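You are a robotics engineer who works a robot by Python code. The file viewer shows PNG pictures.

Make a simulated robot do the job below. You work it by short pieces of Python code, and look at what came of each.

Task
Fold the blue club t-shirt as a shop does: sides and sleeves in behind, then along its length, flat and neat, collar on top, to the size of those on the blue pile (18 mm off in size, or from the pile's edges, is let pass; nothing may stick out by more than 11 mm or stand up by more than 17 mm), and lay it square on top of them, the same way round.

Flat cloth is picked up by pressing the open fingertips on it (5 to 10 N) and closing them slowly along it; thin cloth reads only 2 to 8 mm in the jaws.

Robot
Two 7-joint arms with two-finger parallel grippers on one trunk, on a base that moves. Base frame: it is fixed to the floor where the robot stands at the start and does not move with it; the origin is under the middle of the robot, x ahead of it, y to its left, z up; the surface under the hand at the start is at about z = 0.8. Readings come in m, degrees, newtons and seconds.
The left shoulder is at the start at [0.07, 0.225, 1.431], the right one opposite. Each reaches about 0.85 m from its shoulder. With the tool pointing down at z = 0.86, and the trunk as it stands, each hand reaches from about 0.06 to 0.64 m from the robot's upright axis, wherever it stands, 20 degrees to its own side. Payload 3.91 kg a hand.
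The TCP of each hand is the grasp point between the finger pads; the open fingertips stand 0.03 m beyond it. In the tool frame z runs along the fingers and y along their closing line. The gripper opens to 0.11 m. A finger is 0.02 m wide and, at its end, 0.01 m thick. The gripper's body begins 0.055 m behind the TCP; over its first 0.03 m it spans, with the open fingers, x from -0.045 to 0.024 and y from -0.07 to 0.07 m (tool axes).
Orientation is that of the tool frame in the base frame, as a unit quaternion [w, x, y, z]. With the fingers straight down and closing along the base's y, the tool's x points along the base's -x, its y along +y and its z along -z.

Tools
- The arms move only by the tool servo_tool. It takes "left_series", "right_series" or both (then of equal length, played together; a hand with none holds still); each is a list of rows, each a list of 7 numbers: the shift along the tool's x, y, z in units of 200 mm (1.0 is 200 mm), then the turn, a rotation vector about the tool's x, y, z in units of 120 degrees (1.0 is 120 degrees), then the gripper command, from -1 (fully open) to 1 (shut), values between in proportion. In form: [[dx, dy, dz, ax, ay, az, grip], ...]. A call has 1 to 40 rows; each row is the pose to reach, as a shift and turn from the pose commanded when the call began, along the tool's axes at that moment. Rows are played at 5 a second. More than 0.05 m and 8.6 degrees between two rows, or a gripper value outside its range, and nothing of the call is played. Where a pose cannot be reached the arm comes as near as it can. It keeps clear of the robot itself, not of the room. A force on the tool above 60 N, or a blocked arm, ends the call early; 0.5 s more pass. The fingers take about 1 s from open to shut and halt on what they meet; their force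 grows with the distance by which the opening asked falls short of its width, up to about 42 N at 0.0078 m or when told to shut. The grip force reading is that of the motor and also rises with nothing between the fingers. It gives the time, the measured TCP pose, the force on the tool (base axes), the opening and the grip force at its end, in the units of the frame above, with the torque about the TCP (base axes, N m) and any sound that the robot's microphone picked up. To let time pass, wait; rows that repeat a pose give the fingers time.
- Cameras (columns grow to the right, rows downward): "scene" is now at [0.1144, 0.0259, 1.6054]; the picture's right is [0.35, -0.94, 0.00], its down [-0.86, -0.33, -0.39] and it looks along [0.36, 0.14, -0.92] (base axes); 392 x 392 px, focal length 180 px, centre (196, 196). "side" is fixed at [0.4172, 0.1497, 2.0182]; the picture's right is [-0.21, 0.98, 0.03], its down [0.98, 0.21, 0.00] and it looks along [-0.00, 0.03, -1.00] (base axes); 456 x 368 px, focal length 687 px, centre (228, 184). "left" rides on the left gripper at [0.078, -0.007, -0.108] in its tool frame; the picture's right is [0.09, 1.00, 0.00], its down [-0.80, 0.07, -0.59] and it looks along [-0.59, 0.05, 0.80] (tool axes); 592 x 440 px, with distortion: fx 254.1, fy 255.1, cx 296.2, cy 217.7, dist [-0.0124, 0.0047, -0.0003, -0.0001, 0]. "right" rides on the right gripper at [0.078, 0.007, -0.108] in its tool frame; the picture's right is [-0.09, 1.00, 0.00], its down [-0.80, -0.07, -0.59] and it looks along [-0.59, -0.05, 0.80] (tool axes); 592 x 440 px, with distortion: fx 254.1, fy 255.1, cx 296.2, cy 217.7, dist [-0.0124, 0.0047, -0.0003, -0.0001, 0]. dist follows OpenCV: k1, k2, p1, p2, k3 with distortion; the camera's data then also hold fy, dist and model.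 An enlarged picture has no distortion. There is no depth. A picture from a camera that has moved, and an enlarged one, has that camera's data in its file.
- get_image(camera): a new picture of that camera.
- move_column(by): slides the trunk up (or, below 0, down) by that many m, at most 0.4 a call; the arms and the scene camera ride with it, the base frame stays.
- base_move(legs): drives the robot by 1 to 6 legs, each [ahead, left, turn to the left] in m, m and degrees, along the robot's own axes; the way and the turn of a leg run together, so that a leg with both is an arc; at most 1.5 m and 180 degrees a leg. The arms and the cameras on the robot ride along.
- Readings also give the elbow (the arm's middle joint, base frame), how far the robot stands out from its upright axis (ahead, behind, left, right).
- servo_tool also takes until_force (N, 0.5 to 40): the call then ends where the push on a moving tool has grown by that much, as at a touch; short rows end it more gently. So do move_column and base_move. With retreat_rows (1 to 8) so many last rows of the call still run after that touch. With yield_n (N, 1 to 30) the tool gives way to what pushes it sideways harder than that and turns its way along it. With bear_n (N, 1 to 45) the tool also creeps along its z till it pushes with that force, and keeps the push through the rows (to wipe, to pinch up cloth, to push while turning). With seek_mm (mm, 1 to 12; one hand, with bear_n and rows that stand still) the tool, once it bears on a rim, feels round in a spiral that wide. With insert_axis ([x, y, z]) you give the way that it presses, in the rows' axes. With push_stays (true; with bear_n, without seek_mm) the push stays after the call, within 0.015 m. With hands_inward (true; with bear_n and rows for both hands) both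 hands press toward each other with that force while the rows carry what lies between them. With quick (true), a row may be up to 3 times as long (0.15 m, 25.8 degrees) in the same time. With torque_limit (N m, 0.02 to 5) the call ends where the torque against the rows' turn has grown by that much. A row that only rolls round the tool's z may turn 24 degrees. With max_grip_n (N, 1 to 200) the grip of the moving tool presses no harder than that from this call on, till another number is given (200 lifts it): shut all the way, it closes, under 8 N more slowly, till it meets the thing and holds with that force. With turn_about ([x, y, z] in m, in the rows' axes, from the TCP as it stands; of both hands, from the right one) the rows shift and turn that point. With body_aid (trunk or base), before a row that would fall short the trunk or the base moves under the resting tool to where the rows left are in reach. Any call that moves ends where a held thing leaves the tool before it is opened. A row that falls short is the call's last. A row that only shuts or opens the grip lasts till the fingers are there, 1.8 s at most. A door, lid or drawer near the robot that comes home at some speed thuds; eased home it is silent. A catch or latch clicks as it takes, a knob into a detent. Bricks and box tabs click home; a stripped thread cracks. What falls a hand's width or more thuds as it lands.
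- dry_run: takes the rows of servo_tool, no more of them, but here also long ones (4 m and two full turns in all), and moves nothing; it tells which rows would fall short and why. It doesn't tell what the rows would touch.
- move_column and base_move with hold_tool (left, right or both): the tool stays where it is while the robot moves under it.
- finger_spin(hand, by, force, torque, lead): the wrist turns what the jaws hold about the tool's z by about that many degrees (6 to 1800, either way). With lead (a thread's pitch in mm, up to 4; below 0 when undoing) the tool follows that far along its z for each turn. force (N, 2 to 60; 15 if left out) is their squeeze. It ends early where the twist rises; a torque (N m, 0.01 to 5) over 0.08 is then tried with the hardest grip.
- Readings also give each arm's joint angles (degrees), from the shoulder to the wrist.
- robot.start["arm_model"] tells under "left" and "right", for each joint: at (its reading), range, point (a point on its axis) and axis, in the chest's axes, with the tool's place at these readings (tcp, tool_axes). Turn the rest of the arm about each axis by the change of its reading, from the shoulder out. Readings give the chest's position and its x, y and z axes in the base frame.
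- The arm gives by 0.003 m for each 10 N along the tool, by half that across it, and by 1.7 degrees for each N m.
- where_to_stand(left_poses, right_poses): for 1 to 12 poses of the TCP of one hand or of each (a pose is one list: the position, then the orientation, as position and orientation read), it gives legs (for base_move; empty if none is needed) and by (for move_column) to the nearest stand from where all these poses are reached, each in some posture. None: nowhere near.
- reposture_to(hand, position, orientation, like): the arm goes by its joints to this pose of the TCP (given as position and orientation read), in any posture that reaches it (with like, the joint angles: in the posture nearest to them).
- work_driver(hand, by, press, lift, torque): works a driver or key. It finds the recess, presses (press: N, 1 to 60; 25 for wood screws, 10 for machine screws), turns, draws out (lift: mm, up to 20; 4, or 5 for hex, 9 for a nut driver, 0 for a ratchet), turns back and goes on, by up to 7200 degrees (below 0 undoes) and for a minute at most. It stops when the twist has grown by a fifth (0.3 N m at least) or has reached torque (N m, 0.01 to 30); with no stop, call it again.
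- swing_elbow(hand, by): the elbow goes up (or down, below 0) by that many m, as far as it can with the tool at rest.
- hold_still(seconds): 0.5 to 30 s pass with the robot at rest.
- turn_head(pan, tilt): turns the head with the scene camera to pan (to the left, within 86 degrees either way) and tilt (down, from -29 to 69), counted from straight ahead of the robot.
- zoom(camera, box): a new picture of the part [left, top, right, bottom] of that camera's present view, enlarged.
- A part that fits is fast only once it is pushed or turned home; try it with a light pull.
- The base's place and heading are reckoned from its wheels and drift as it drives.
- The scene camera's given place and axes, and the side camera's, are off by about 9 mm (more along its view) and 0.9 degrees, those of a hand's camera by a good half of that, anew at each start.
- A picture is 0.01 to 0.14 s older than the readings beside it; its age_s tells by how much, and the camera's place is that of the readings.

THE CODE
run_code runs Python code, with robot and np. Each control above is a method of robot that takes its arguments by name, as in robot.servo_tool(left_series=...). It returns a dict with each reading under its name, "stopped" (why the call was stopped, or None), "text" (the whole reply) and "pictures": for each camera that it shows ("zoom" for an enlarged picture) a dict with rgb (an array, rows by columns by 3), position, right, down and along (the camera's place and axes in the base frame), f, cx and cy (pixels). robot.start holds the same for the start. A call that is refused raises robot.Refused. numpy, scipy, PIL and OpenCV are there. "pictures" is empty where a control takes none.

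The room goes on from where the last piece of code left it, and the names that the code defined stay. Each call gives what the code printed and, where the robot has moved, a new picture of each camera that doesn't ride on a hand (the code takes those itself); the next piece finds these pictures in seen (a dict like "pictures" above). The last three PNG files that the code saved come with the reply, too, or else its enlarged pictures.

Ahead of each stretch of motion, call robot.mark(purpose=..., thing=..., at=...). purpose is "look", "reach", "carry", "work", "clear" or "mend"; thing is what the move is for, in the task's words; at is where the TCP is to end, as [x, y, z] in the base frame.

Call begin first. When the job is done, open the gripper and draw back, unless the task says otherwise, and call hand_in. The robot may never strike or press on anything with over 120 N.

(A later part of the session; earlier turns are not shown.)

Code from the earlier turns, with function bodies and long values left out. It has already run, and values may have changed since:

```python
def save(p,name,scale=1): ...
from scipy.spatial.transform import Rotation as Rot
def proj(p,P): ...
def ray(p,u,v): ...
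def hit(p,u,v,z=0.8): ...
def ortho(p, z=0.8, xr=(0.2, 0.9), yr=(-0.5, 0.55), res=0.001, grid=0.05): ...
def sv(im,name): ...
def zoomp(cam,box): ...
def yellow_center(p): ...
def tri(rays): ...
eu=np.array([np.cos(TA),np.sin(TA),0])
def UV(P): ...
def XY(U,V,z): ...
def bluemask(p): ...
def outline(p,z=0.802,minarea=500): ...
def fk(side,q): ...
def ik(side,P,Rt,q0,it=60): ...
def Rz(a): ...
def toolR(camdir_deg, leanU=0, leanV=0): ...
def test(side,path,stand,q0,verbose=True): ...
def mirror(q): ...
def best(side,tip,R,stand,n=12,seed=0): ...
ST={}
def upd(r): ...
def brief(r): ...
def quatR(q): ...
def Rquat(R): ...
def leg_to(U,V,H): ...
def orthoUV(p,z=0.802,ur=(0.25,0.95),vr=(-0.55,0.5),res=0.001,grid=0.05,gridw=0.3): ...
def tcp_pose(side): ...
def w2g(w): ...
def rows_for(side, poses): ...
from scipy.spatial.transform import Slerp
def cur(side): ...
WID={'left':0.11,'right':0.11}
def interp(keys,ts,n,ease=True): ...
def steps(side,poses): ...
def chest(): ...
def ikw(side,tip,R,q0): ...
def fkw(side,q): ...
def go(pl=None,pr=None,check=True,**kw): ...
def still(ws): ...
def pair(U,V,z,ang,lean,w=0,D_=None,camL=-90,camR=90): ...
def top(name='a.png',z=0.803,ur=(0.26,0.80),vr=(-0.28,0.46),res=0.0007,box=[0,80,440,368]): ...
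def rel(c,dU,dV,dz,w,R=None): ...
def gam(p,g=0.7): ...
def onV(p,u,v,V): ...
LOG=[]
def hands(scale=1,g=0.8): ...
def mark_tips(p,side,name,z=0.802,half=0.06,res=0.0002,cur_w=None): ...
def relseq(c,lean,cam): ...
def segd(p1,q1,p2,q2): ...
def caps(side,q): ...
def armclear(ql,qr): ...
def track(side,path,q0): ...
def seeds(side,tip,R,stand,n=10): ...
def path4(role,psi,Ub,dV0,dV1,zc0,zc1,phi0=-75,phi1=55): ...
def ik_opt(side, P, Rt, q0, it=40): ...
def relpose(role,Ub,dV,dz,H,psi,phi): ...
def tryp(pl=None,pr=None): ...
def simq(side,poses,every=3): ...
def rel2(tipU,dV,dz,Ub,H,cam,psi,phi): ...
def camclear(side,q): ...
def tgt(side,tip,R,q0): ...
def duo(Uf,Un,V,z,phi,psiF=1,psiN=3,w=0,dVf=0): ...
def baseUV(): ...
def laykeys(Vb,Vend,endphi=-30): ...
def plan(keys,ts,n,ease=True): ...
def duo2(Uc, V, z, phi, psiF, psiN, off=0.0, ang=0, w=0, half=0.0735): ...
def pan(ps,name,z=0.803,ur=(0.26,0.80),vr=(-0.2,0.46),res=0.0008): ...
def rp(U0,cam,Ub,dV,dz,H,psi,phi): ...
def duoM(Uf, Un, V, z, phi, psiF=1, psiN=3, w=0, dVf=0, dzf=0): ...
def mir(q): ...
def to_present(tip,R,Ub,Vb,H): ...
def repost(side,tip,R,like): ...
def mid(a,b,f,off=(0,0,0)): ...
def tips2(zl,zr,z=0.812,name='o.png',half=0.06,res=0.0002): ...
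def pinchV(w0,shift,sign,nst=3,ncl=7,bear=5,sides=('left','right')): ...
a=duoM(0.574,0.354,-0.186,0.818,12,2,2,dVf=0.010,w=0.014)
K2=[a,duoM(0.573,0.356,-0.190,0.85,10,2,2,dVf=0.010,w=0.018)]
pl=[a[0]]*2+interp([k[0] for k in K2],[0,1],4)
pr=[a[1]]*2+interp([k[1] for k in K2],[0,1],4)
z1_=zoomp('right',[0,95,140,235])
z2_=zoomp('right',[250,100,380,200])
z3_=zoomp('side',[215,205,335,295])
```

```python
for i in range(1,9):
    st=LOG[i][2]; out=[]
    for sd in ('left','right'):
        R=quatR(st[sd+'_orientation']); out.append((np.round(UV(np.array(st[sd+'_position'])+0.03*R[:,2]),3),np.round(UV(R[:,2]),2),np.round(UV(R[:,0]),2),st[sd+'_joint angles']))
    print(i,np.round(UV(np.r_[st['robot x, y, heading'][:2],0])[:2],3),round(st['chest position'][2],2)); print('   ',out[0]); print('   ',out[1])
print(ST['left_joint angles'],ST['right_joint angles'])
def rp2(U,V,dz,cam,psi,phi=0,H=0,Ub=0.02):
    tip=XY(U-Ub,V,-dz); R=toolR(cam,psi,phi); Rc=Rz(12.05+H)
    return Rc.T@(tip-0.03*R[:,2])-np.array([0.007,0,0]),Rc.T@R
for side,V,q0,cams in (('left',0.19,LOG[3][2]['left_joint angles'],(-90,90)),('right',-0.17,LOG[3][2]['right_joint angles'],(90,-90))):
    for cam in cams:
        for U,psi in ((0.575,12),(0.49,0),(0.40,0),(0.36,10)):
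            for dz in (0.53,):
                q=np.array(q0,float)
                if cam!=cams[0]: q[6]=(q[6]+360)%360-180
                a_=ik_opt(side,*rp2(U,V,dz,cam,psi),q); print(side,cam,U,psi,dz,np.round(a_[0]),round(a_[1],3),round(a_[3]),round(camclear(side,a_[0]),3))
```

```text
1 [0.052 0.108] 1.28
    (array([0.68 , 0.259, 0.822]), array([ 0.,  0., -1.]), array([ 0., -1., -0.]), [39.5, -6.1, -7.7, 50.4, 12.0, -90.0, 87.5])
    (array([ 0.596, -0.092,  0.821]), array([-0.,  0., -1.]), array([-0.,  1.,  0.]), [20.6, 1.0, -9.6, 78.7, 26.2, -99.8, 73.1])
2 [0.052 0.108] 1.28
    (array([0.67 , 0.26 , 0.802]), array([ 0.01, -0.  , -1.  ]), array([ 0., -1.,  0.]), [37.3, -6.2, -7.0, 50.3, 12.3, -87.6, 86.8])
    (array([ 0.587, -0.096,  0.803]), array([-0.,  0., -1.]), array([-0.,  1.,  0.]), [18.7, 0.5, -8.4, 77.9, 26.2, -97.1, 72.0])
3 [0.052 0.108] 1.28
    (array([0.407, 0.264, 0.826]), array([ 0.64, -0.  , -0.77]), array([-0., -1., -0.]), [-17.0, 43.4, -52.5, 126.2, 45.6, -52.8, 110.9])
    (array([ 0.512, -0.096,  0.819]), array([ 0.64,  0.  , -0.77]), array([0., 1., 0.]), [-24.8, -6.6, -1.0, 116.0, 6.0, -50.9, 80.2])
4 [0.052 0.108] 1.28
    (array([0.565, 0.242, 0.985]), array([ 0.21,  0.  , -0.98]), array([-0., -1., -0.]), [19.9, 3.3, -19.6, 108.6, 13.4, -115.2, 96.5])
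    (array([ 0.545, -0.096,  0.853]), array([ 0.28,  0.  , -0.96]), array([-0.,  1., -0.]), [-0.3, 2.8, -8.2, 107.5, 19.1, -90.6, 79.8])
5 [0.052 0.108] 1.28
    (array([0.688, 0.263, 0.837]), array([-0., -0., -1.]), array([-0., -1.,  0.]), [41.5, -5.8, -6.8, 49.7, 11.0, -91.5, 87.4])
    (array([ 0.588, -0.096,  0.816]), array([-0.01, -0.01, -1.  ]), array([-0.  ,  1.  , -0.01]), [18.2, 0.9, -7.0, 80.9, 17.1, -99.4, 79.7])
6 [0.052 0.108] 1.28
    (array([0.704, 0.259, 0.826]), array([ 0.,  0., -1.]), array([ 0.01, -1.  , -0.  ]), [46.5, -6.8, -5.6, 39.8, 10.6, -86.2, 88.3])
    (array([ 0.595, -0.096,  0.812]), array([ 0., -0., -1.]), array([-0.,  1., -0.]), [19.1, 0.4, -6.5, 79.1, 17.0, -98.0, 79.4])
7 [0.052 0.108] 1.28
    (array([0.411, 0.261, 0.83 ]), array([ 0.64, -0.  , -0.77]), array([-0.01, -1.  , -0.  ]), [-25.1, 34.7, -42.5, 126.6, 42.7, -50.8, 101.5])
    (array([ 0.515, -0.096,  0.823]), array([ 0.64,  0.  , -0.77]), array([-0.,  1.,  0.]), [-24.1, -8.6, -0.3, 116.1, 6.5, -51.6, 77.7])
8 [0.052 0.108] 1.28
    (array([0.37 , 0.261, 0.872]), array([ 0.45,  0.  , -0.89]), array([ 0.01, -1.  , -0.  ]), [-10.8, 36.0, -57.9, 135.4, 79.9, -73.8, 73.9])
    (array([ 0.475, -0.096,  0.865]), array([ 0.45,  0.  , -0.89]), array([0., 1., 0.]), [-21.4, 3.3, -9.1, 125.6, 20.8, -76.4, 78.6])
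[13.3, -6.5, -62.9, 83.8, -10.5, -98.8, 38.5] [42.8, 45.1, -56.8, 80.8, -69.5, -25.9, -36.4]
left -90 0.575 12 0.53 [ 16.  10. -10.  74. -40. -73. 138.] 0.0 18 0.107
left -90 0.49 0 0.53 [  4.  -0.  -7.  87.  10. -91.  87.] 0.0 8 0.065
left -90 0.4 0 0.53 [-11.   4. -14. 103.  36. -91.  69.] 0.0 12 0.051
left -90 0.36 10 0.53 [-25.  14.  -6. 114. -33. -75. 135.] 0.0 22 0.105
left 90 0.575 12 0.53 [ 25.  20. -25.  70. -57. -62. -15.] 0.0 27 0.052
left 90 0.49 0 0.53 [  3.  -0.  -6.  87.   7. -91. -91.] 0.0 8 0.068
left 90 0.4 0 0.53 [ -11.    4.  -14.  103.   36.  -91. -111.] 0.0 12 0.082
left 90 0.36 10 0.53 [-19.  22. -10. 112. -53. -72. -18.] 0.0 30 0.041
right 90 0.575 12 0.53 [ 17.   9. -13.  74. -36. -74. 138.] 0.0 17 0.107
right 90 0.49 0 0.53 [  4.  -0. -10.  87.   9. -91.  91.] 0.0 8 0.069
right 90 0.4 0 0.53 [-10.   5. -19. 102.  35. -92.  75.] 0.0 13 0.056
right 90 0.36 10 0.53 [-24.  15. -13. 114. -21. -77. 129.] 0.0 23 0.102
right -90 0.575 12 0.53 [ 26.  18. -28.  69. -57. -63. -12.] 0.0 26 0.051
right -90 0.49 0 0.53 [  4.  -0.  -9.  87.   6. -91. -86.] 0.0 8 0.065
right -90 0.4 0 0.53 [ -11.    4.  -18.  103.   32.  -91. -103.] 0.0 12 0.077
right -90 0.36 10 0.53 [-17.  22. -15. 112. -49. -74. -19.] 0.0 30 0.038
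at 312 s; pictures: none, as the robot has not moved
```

```python
H0=12.05
def sq(UL,VL,zL,UR,VR,zR,psiL=0,psiR=0,w=0,wR=None):
    return ((XY(UL,VL,zL),toolR(-90,psiL),w),(XY(UR,VR,zR),toolR(90,psiR),w if wR is None else wR))
Ub,Vb=0.02,-0.01
(tl,Rl,_),(tr,Rr,_)=sq(0.472,0.165,0.925,0.392,-0.18,0.925,-3,-3)
tl2,Rl2=to_present(tl,Rl,Ub,Vb,H0); tr2,Rr2=to_present(tr,Rr,Ub,Vb,H0)
cl,cr=cur('left'),cur('right'); el,er=(tl2,Rl2,0.028),(tr2,Rr2,0.028)
pl=interp([cl,mid(cl,el,0.5,(0.02,0.02,0.01)),el],[0,0.5,1],24); pr=interp([cr,mid(cr,er,0.3,(0,0,0.012)),er],[0,0.45,1],24)
ok=tryp(pl,pr)
ql=simq('left',pl,6); qr=simq('right',pr,6); print([round(armclear(a,b),3) for a,b in zip(ql,qr)][::2],UV(tl2),UV(tr2))
```

```text
L steps [0.018 5.776]
R steps [0.011 7.397]
every row is in reach
l 6 [  11.   -1.  -52.   89.   -2. -101.   46.] 0.0
l 12 [   9.    2.  -39.   92.    9. -103.   57.] 0.0
l 18 [   8.    3.  -26.   93.   21. -103.   67.] 0.0
l 24 [   6.    4.  -16.   93.   30. -102.   76.] 0.0
r 6 [ 45.  46. -60.  83. -72. -24. -50.] 0.0001
r 12 [ 47.  47. -64.  88. -75. -22. -70.] 0.0001
r 18 [  50.   45.  -72.   94.  -79.  -23. -103.] 0.0
r 24 [  52.   43.  -78.  101.  -81.  -28. -126.] 0.0
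[np.float64(0.116), np.float64(0.11), np.float64(0.086), np.float64(0.063), np.float64(0.059), np.float64(0.077), np.float64(0.111), np.float64(0.127), np.float64(0.143), np.float64(0.126), np.float64(0.131), np.float64(0.149)] [0.2873 0.1286 0.925 ] [ 0.4182 -0.2004  0.925 ]
at 312 s; pictures: scene, side
```

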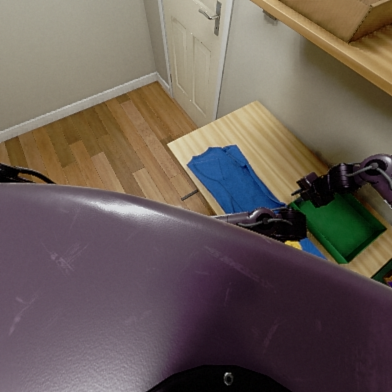

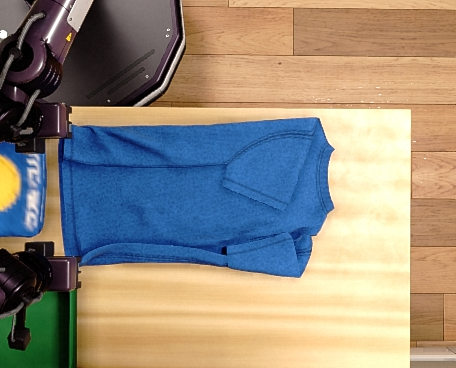

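```python
def sq(UL,VL,zL,UR,VR,zR,psiL=0,psiR=0,w=0,wR=None):
    return ((XY(UL,VL,zL),toolR(-90,psiL),w),(XY(UR,VR,zR),toolR(-90,psiR),w if wR is None else wR))
(tl,Rl,_),(tr,Rr,_)=sq(0.472,0.165,0.925,0.392,-0.18,0.925,-3,-3)
tl2,Rl2=to_present(tl,Rl,Ub,Vb,H0); tr2,Rr2=to_present(tr,Rr,Ub,Vb,H0)
el,er=(tl2,Rl2,0.028),(tr2,Rr2,0.028)
pl=interp([cl,mid(cl,el,0.5,(0.02,0.02,0.01)),el],[0,0.5,1],20); pr=interp([cr,mid(cr,er,0.3,(0,0,0.012)),er],[0,0.45,1],20)
ok=tryp(pl,pr)
ql=simq('left',pl,10); qr=simq('right',pr,10); mc=min(armclear(a,b) for a,b in zip(ql,qr)); print(mc)
if ok and mc>0.02:
    robot.mark(purpose='mend',thing='blue club t-shirt: draw the near side and sleeve in',at=[float(x) for x in XY(0.472,0.165,0.835)])
    r=go(pl,pr)
    r=upd(robot.base_move(legs=[leg_to(Ub,Vb,H0)])); brief(r); print(baseUV())
    r=upd(robot.move_column(by=-0.08)); brief(r)
    Lp,Rp=hands(1.6)
    tips2(Lp,Rp,z=0.804)
```

```text
L steps [0.021 6.926]
R steps [0.012 3.977]
every row is in reach
l 10 [   9.    2.  -39.   92.    9. -103.   57.] 0.0
l 20 [   6.    4.  -16.   93.   30. -102.   76.] 0.0001
r 10 [ 40.  44. -55.  90. -79. -33.  -4.] 0.0
r 20 [ 51.  43. -77. 101. -82. -28.  53.] 0.0001
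0.07891014434549862
t 317.2 stopped None
l tipUV [0.2883 0.1291 0.9241] F [2.2, -2.0, -2.3] w 0.0272 gf 0.2 q [5.9, 3.9, -16.9, 93.3, 30.9, -102.5, 75.8]
r tipUV [ 0.4183 -0.2017  0.9253] F [0.9, 1.1, 0.2] w 0.0262 gf 0.1 q [52.5, 44.0, -80.2, 102.5, -80.2, -27.3, 53.6]
base [0.0723, -0.2635, 46.8] chest [0.0731, -0.2618, 1.4101]
t 319.7 stopped None
l tipUV [0.4734 0.1625 0.9237] F [-1.9, -1.3, -0.8] w 0.0272 gf 0.1 q [6.0, 3.9, -16.9, 93.2, 30.9, -102.5, 75.8]
r tipUV [ 0.3931 -0.1838  0.925 ] F [0.4, -0.3, -0.2] w 0.0262 gf 0.1 q [52.4, 44.1, -80.2, 102.5, -80.1, -27.3, 53.5]
base [0.022, -0.0094, 12.2] chest [0.0253, -0.0086, 1.4101]
[ 0.0196 -0.0138]
t 321.3 stopped None
l tipUV [0.4732 0.162  0.8447] F [0.4, -0.5, 0.2] w 0.0272 gf 0.0 q [6.1, 4.0, -17.1, 93.2, 31.4, -102.6, 75.4]
r tipUV [ 0.3932 -0.1841  0.8461] F [0.7, 0.4, -0.4] w 0.0262 gf 0.1 q [52.3, 44.0, -79.9, 102.5, -80.4, -27.4, 53.5]
base [0.022, -0.0093, 12.1] chest [0.0249, -0.0095, 1.3304]
at 321 s; pictures: scene, side, l.png, r.png, o.png
```

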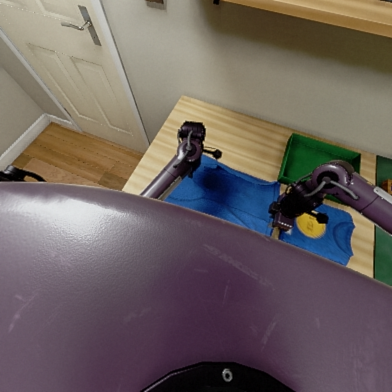

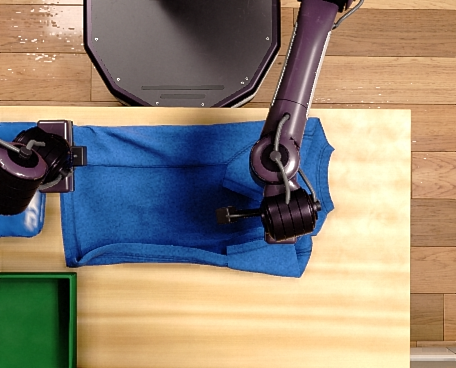

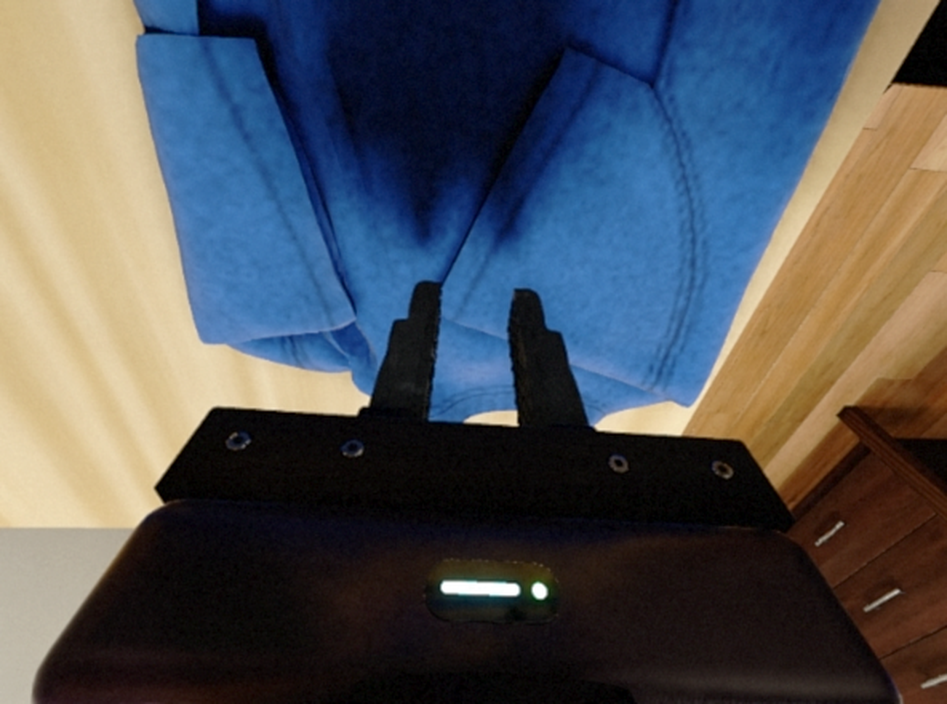

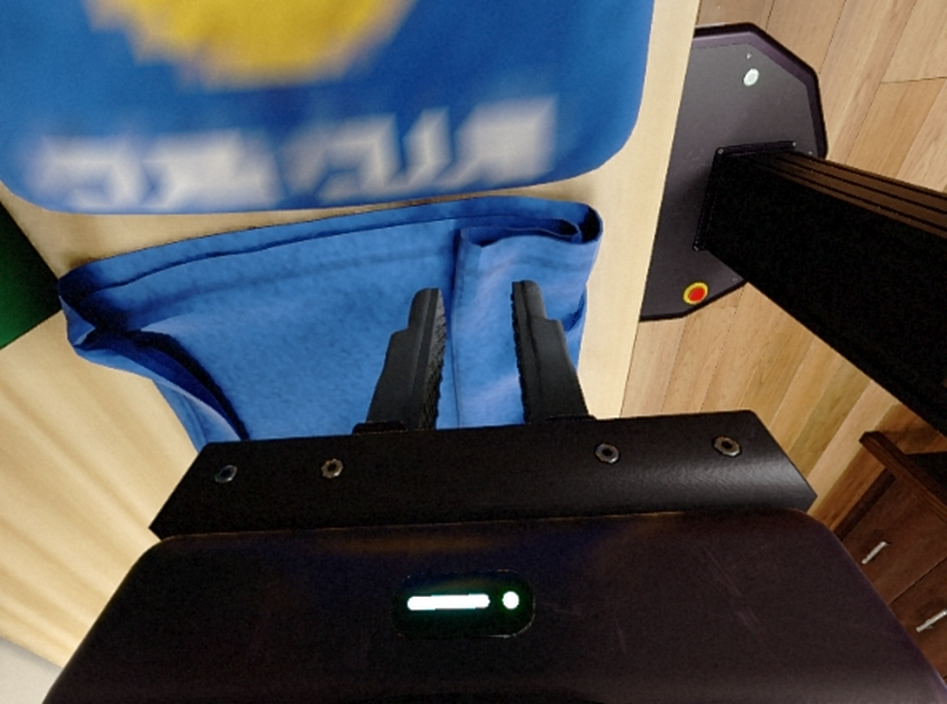

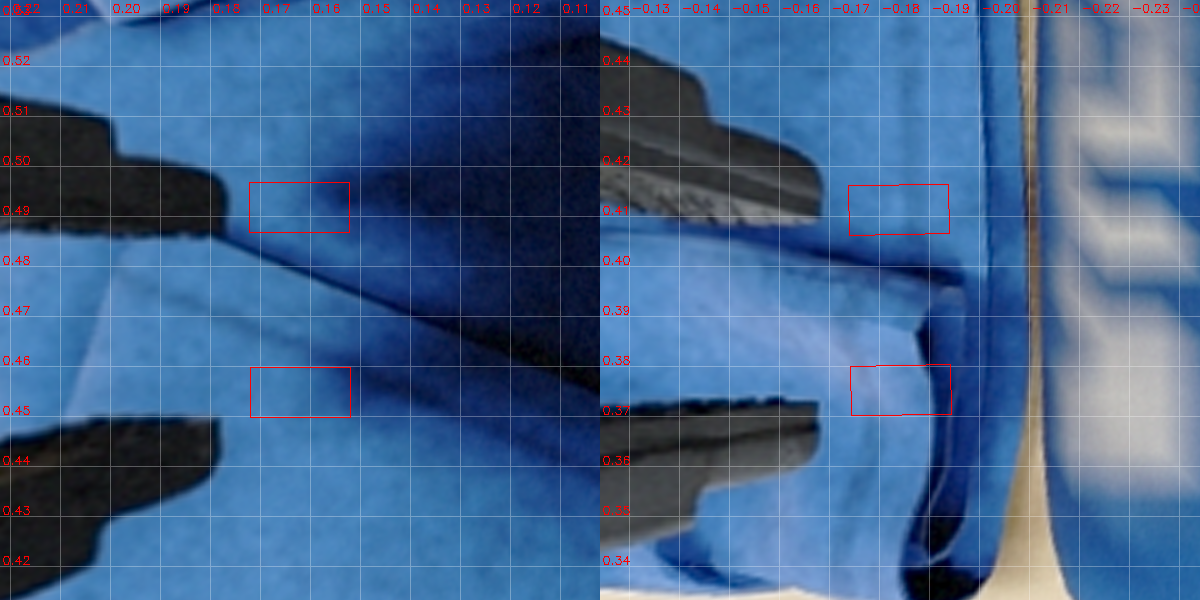

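```python
def pinchU(w0,shift,nst=3,ncl=7,bear=4):
    # shift: dict side -> shift along U while closing
    a={}
    for side,s_ in shift.items():
        w_=w0[side] if isinstance(w0,dict) else w0
        ws=[w_]*nst+list(np.linspace(w_,0,ncl+1)[1:])+[0,0]
        sh=[0]*nst+list(np.linspace(0,s_,ncl+1)[1:])+[s_]*2
        R=tcp_pose(side)[1]; sy=np.sign(R[:,1]@eu)
        a[side+'_series']=[[0,float(sy*d/0.2),0,0,0,0,w2g(w)] for w,d in zip(ws,sh)]
    r=upd(robot.servo_tool(**a,bear_n=bear))
    for side in shift: WID[side]=0.0
    brief(r); return r
K=[sq(0.483,0.178,0.807,0.395,-0.182,0.807,-3,-3,w=0.03)]
pl,pr=plan(K,[0,1],5)
if tryp(pl,pr):
    r=go(pl,pr)
    r=pinchU(0.03,{'left':-0.010,'right':-0.010},bear=5)
    cl,cr=cur('left'),cur('right')
    K=[(rel(cl,0.004,0,0.010,0),rel(cr,0.002,0,0.010,0)),(rel(cl,0.018,0,0.018,0),rel(cr,0.008,0,0.016,0))]
    pl,pr=plan(K,[0,1,2],5); r=go(pl,pr)
    Lp,Rp=hands(1.6)
    T7=top('a.png',z=0.806,ur=(0.28,0.70),vr=(-0.25,0.44),res=0.0007,box=[20,80,440,330])
```

```text
L steps [0.009 0.058]
R steps [0.009 0.165]
every row is in reach
t 322.7 stopped None
l tipUV [0.4827 0.1776 0.8063] F [-0.4, -2.5, 1.0] w 0.0303 gf 0.1 q [6.5, 0.8, -12.0, 85.6, 30.0, -95.4, 71.7]
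r tipUV [ 0.3943 -0.1823  0.8057] F [-0.5, 0.6, 1.6] w 0.0292 gf 0.0 q [53.7, 41.9, -87.9, 96.6, -71.4, -26.7, 49.9]
base [0.022, -0.0093, 12.1] chest [0.0248, -0.0096, 1.3308]
t 325.8 stopped None
l tipUV [0.4735 0.1779 0.8038] F [-0.3, -1.5, 4.3] w 0.0044 gf 12.3 q [4.7, 0.9, -11.9, 87.2, 30.2, -95.1, 71.4]
r tipUV [ 0.3862 -0.1823  0.8042] F [0.7, 1.4, 5.1] w 0.0027 gf 9.1 q [52.9, 42.7, -88.0, 97.9, -70.9, -27.2, 50.1]
base [0.022, -0.0093, 12.1] chest [0.0245, -0.0096, 1.3308]
t 327.5 stopped None
l tipUV [0.4905 0.1775 0.82  ] F [0.1, -1.4, 0.6] w 0.0041 gf 12.6 q [8.1, 1.4, -12.5, 86.1, 30.1, -97.7, 72.0]
r tipUV [ 0.3927 -0.182   0.8186] F [-0.1, 0.7, 0.3] w 0.0027 gf 9.0 q [54.3, 42.8, -86.9, 98.8, -73.5, -26.1, 51.5]
base [0.022, -0.0093, 12.1] chest [0.0252, -0.0094, 1.3308]
at 330 s; pictures: scene, side, l.png, r.png, a.png
```

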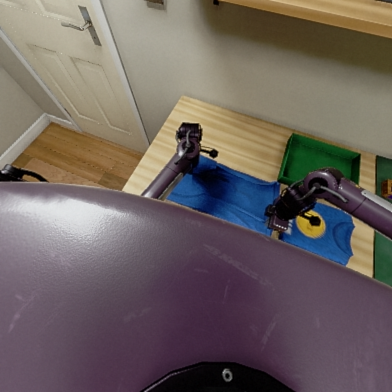

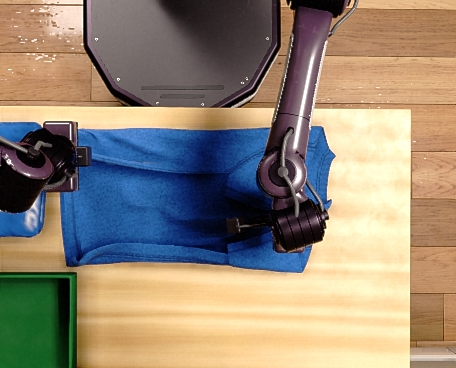

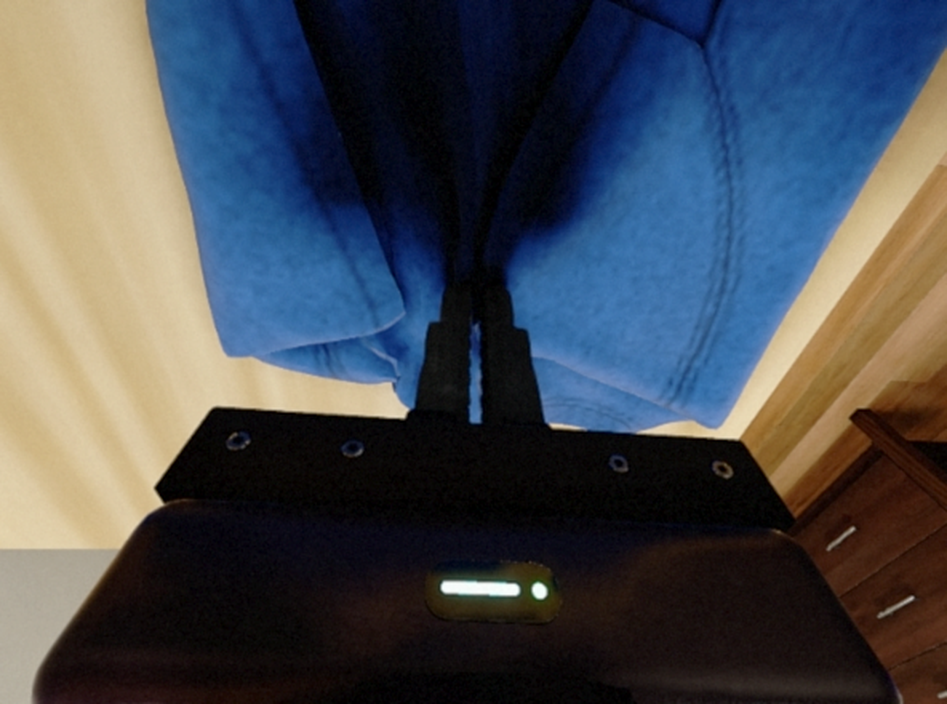

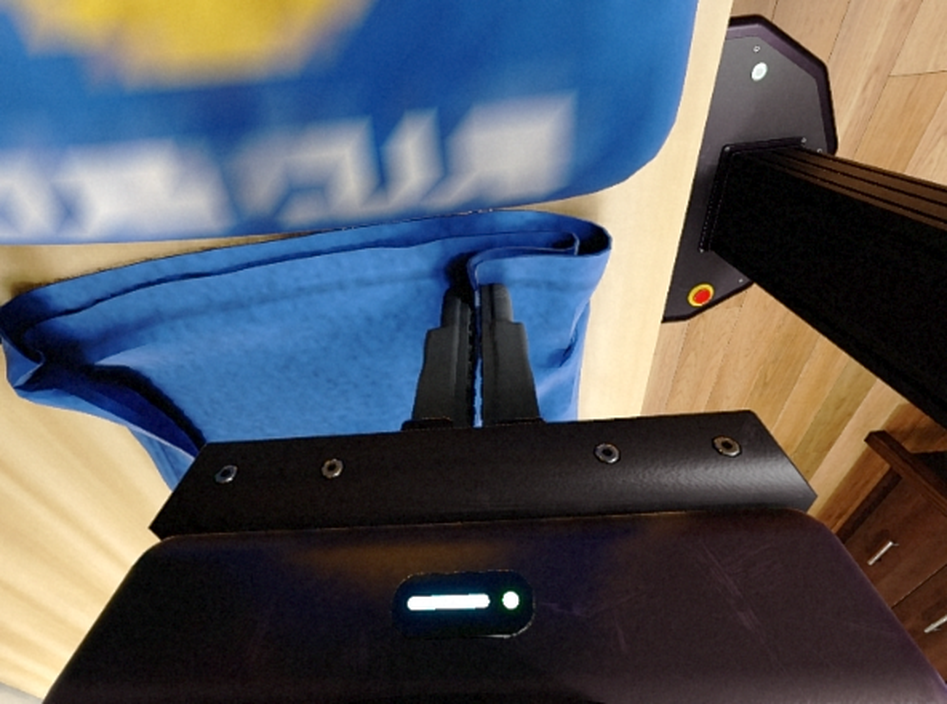

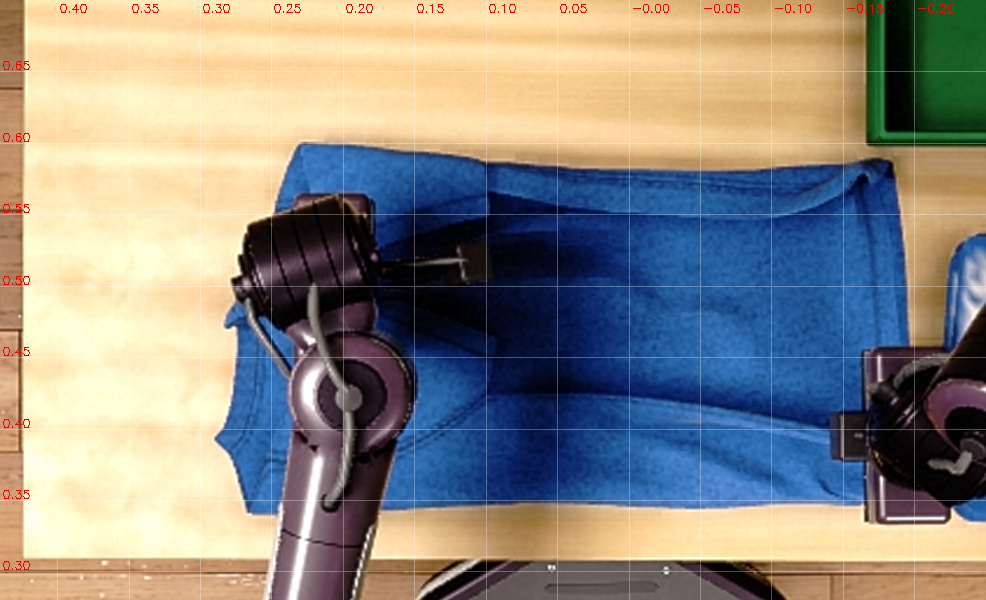

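```python
zl=zoomp('left',[215,70,385,270]); save(gam(zl,0.4),'l.png',1.9)
zs=zoomp('scene',[165,125,265,235]); save(gam(zs,0.6),'s.png',2.2)
```

```text
at 335 s; pictures: l.png, s.png
```

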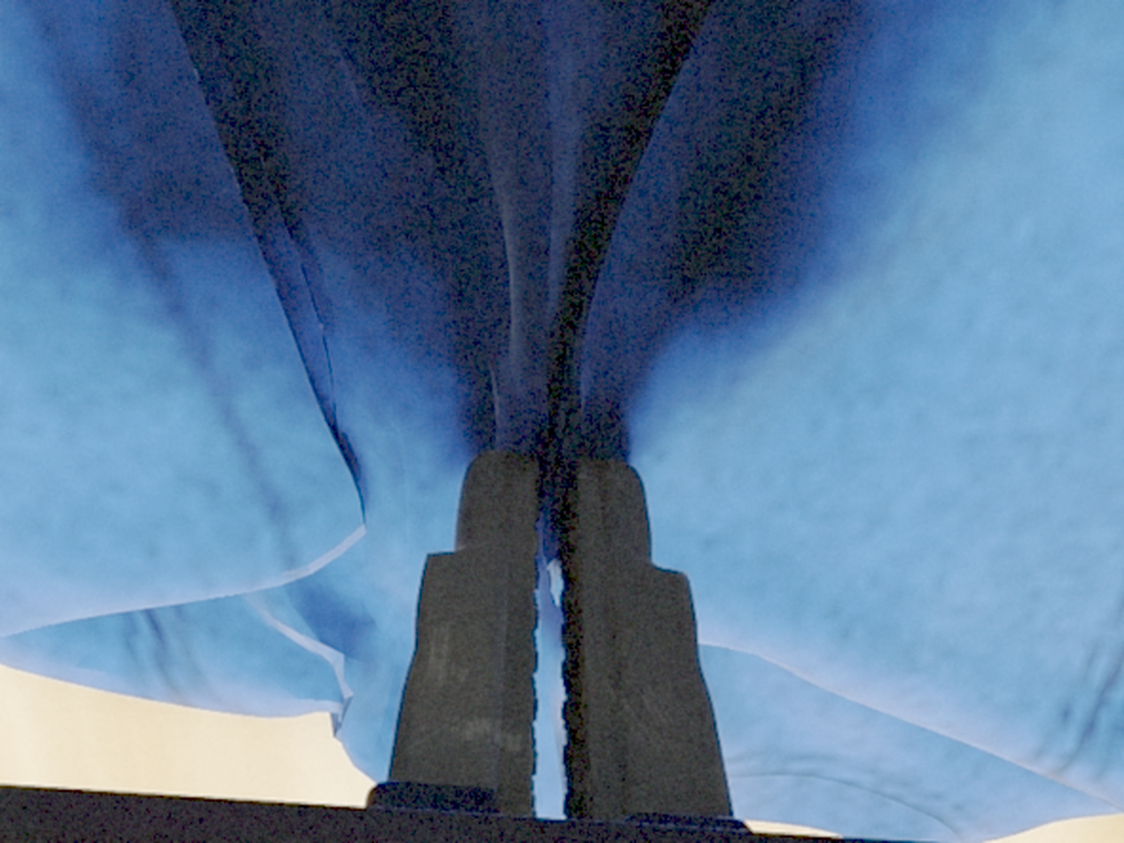

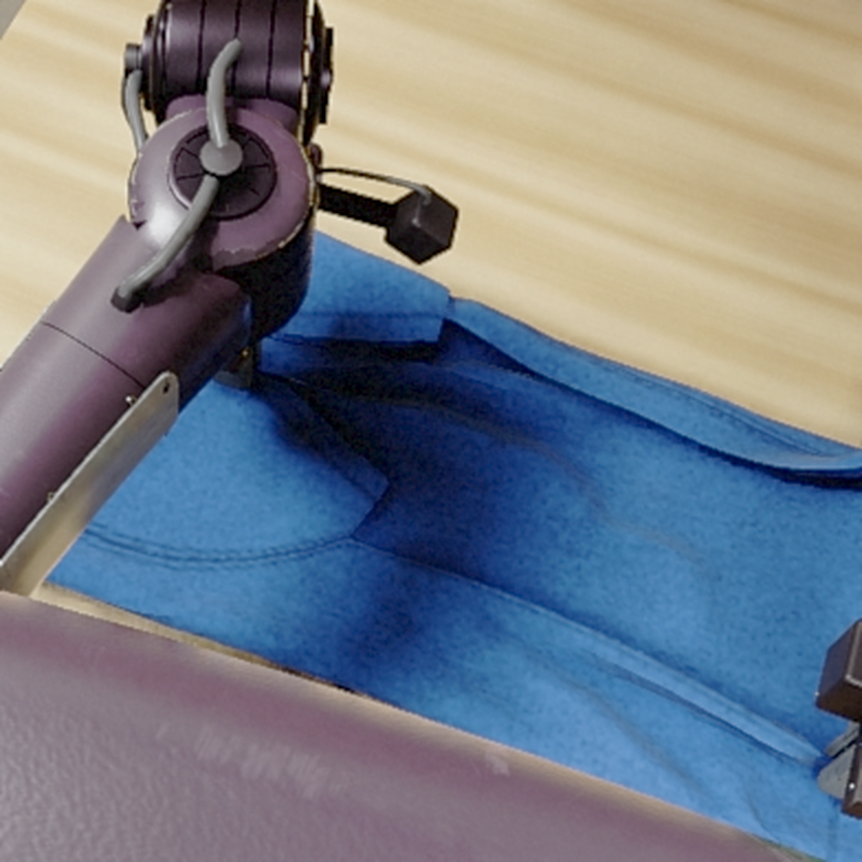

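```python
cl=cur('left')
pl=interp([cl,rel(cl,-0.003,0,-0.015,0)],[0,1],3); r=go(pl,None)
R=tcp_pose('left')[1]
rv=np.degrees(Rot.from_matrix(R.T@toolR(-90,2.5)).as_rotvec())/120
sy=np.sign(R[:,1]@eu)
rows=[[0,0,0,0,0,0,w2g(w)] for w in (0.0,0.008,0.014,0.02,0.026,0.03,0.03)]
r=upd(robot.servo_tool(left_series=rows,bear_n=4)); WID['left']=0.03; brief(r)
zl=zoomp('left',[195,70,405,270]); save(gam(zl,0.45),'l.png',1.9)
T7=top('a.png',z=0.806,ur=(0.28,0.70),vr=(-0.25,0.44),res=0.0007,box=[20,80,440,330])
```

```text
t 339.5 stopped None
l tipUV [0.4877 0.1778 0.8052] F [-1.6, -0.9, 1.4] w 0.0041 gf 11.6 q [7.4, 0.4, -11.5, 84.3, 29.9, -95.1, 71.3]
r tipUV [ 0.3924 -0.1819  0.8189] F [-0.2, 0.5, 0.5] w 0.0027 gf 9.5 q [54.4, 42.8, -86.9, 98.8, -73.5, -26.1, 51.5]
base [0.022, -0.0093, 12.1] chest [0.0248, -0.0095, 1.3308]
t 341.6 stopped None
l tipUV [0.4874 0.1778 0.8045] F [-3.8, -1.6, 2.9] w 0.0303 gf 0.1 q [7.4, 0.4, -11.6, 84.2, 29.9, -94.9, 71.3]
r tipUV [ 0.3923 -0.182   0.8188] F [-0.1, 0.6, 0.3] w 0.0027 gf 9.1 q [54.4, 42.7, -86.9, 98.7, -73.5, -26.1, 51.5]
base [0.022, -0.0093, 12.1] chest [0.0242, -0.01, 1.3308]
at 342 s; pictures: scene, side, l.png, a.png
```

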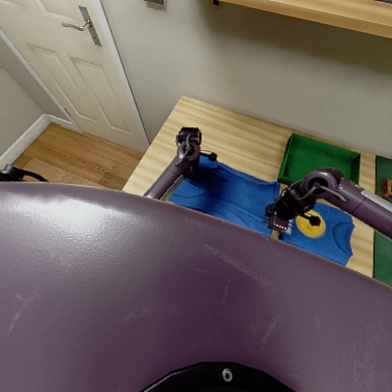

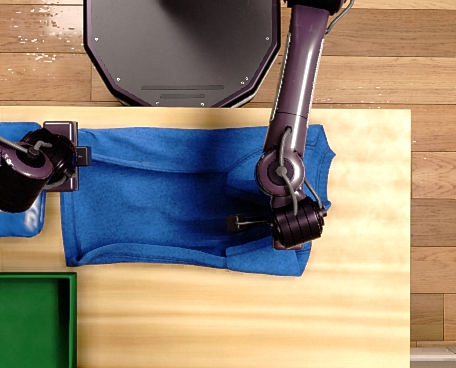

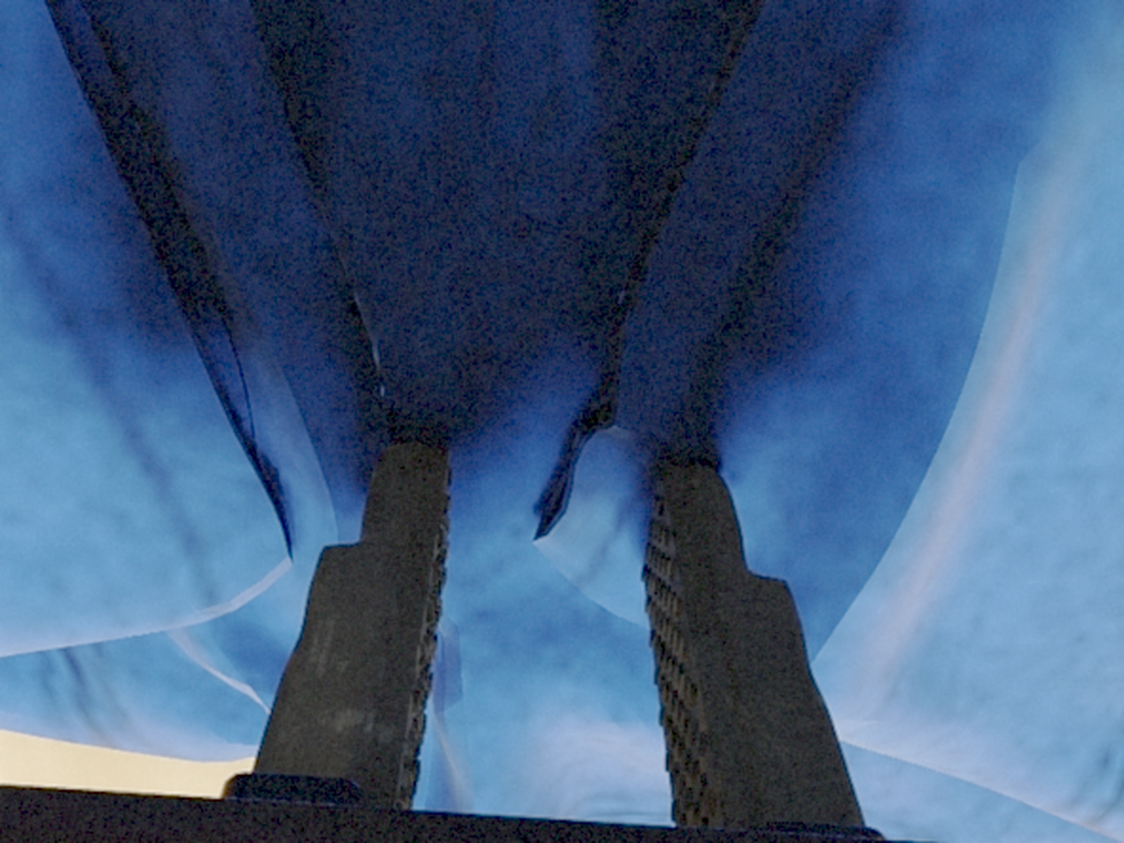

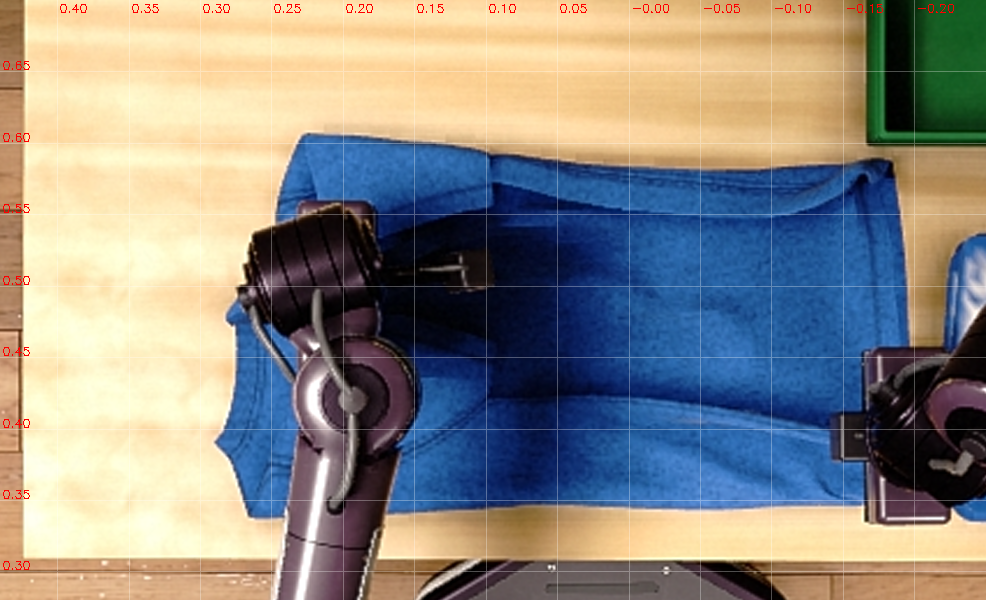

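```python
cl=cur('left')
R2=toolR(-90,4)
pl=[(cl[0]+XY(0,0,0.0008),Slerp([0,1],Rot.from_matrix(np.array([cl[1],R2])))(0.5).as_matrix(),0.03),(cl[0]+XY(0,0,0.0018),R2,0.03)]
for i,w in enumerate(np.linspace(0.03,0,7)[1:]):
    pl.append((cl[0]+XY(-0.012*(i+1)/6,0,0.0018),R2,w))
pl+= [pl[-1]]*2
r=go(pl,None)
cl,cr=cur('left'),cur('right')
K=[(rel(cl,0.006,0,0.010,0),rel(cr,0.002,0,0,0)),(rel(cl,0.024,-0.002,0.016,0),rel(cr,0.008,0,0,0))]
pl,pr=plan(K,[0,1,2],5); r=go(pl,pr)
zl=zoomp('left',[175,50,425,290]); save(gam(zl,0.45),'l.png',1.9)
T7=top('a.png',z=0.806,ur=(0.28,0.70),vr=(-0.25,0.44),res=0.0007,box=[20,80,440,330])
```

```text
t 343.8 stopped None
l tipUV [0.4758 0.1779 0.8053] F [2.3, -2.3, 0.6] w 0.0037 gf 42.2 q [0.0, -0.2, -11.0, 92.5, 30.9, -88.3, 69.7]
r tipUV [ 0.3925 -0.1819  0.8189] F [0.1, 0.4, 0.1] w 0.0027 gf 9.2 q [54.4, 42.8, -86.9, 98.8, -73.5, -26.1, 51.5]
base [0.022, -0.0093, 12.1] chest [0.0247, -0.0097, 1.3308]
t 345.3 stopped None
l tipUV [0.4992 0.1757 0.8202] F [-0.1, -3.0, 0.0] w 0.0037 gf 41.7 q [4.6, 0.1, -11.7, 90.0, 30.9, -90.7, 70.5]
r tipUV [ 0.4008 -0.1821  0.8192] F [0.5, -0.2, 0.2] w 0.0027 gf 9.2 q [54.8, 42.1, -86.6, 97.3, -73.7, -25.5, 50.7]
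base [0.022, -0.0093, 12.1] chest [0.0251, -0.0095, 1.3308]
at 345 s; pictures: scene, side, l.png, a.png
```

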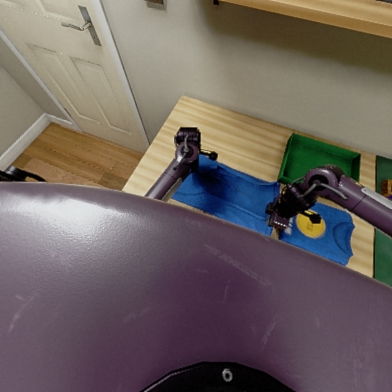

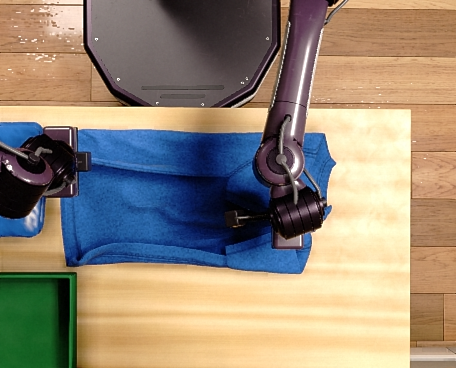

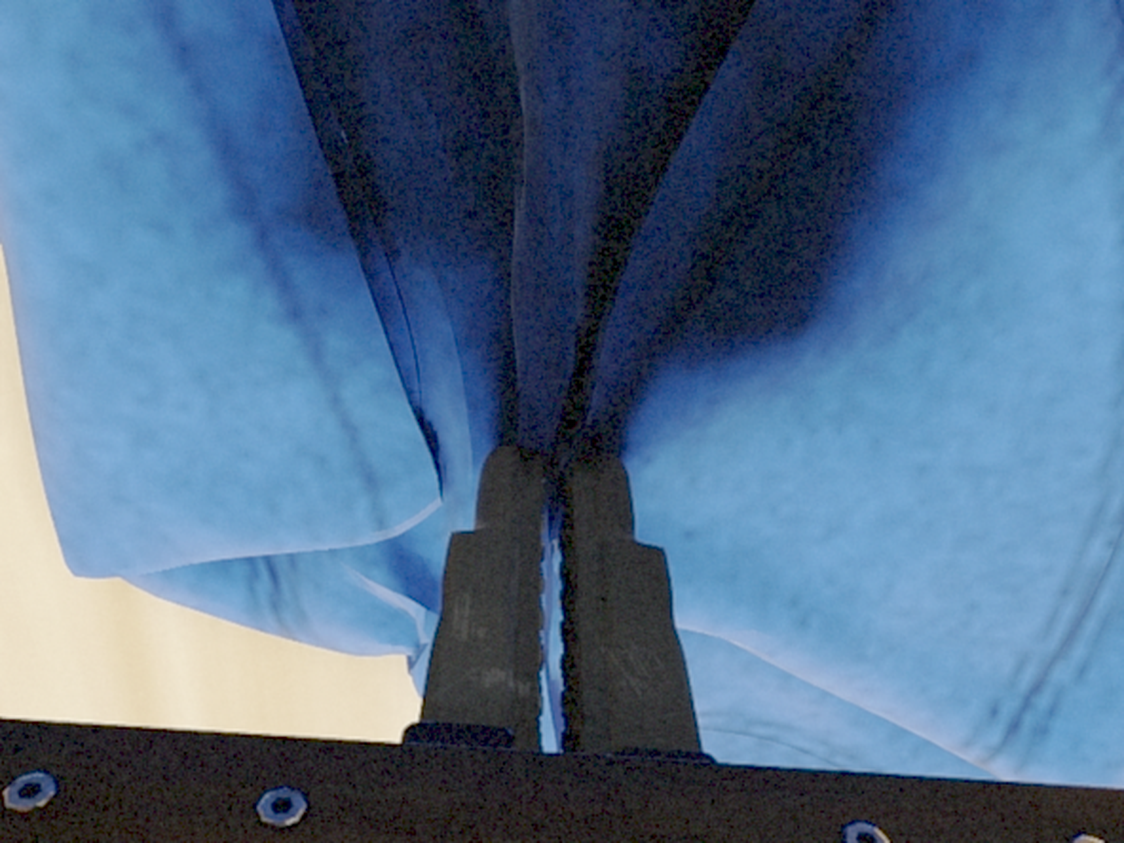

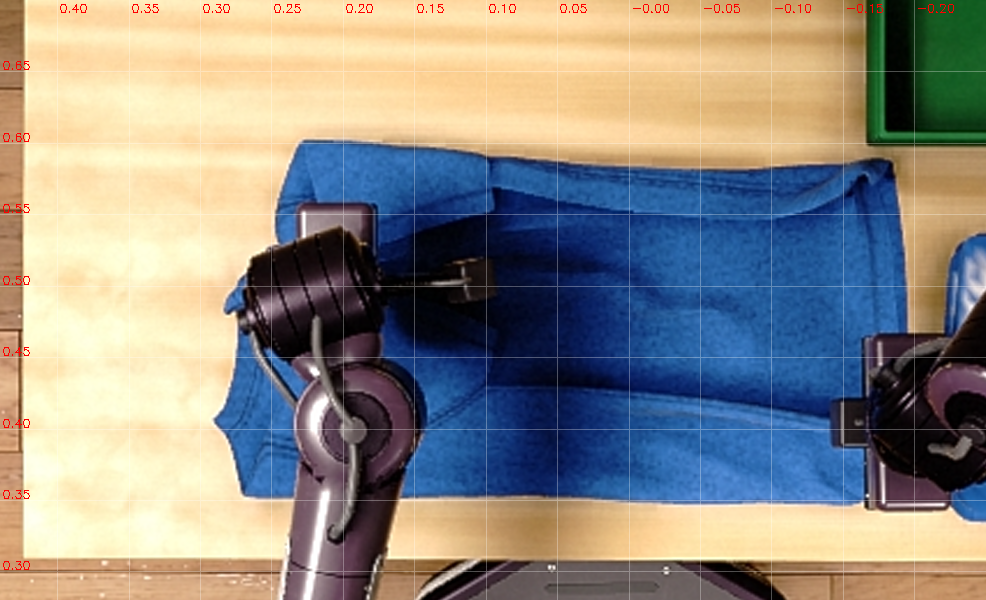

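```python
cl,cr=cur('left'),cur('right')
R2=toolR(-90,-2)
pl=interp([cl,(cl[0]+XY(-0.002,0,-0.0155),R2,0)],[0,1],4)
pr=interp([cr,rel(cr,0.002,0,-0.011,0)],[0,1],4)
c2=pr[-1]
pr+=[rel(c2,0,0,0,0.012)]*2+[rel(c2,0.008,0,0.0,0.014),rel(c2,0.018,0,0.001,0.014),rel(c2,0.028,0,0.006,0.016),rel(c2,0.036,0,0.025,0.02),rel(c2,0.04,0,0.045,0.024)]
pl+=[pl[-1]]*7
r=go(pl,pr)
R=tcp_pose('left')[1]; sy=np.sign(R[:,1]@eu)
rows=[[0,float(sy*(-max(0,w-0.004)/2)/0.2),0,0,0,0,w2g(w)] for w in (0.0,0.008,0.014,0.02,0.026,0.031,0.031)]
r=upd(robot.servo_tool(left_series=rows,bear_n=4)); WID['left']=0.031; brief(r)
cl=cur('left'); pl=interp([cl,rel(cl,-0.005,0.005,0.02,0.035),(XY(0.435,0.205,0.845),toolR(-90,0),0.07)],[0,1,2.5],6); r=go(pl,None)
Lp,Rp=hands(1.6)
T7=top('a.png',z=0.806,ur=(0.28,0.70),vr=(-0.25,0.44),res=0.0007,box=[20,80,440,330])
```

```text
t 348.1 stopped None
l tipUV [0.4975 0.1759 0.8059] F [-0.5, -1.8, 3.0] w 0.0037 gf 42.5 q [8.2, -0.3, -11.2, 83.6, 30.2, -93.6, 70.6]
r tipUV [ 0.4423 -0.1823  0.8532] F [0.4, 1.3, 0.1] w 0.0245 gf 0.0 q [64.1, 40.0, -89.9, 94.0, -76.0, -18.5, 52.0]
base [0.022, -0.0093, 12.1] chest [0.0249, -0.0094, 1.3304]
t 349.7 stopped None
l tipUV [0.4838 0.1754 0.8052] F [2.2, 0.8, 1.7] w 0.0306 gf 0.0 q [5.7, 0.4, -12.0, 86.5, 30.8, -94.0, 70.8]
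r tipUV [ 0.4424 -0.1823  0.8529] F [0.4, 1.3, 0.1] w 0.0245 gf 0.1 q [64.1, 40.0, -89.9, 93.9, -76.0, -18.5, 52.0]
base [0.022, -0.0093, 12.1] chest [0.0251, -0.0095, 1.3304]
t 351.4 stopped None
l tipUV [0.435  0.2051 0.8449] F [0.5, -2.3, -1.8] w 0.0697 gf 0.0 q [-4.2, 6.5, -11.9, 103.9, 33.0, -99.8, 69.9]
r tipUV [ 0.4422 -0.1821  0.853 ] F [0.4, 1.0, 0.0] w 0.0245 gf 0.0 q [64.1, 40.0, -89.9, 93.8, -76.0, -18.4, 51.9]
base [0.022, -0.0093, 12.1] chest [0.0244, -0.0093, 1.3304]
at 351 s; pictures: scene, side, l.png, r.png, a.png
```

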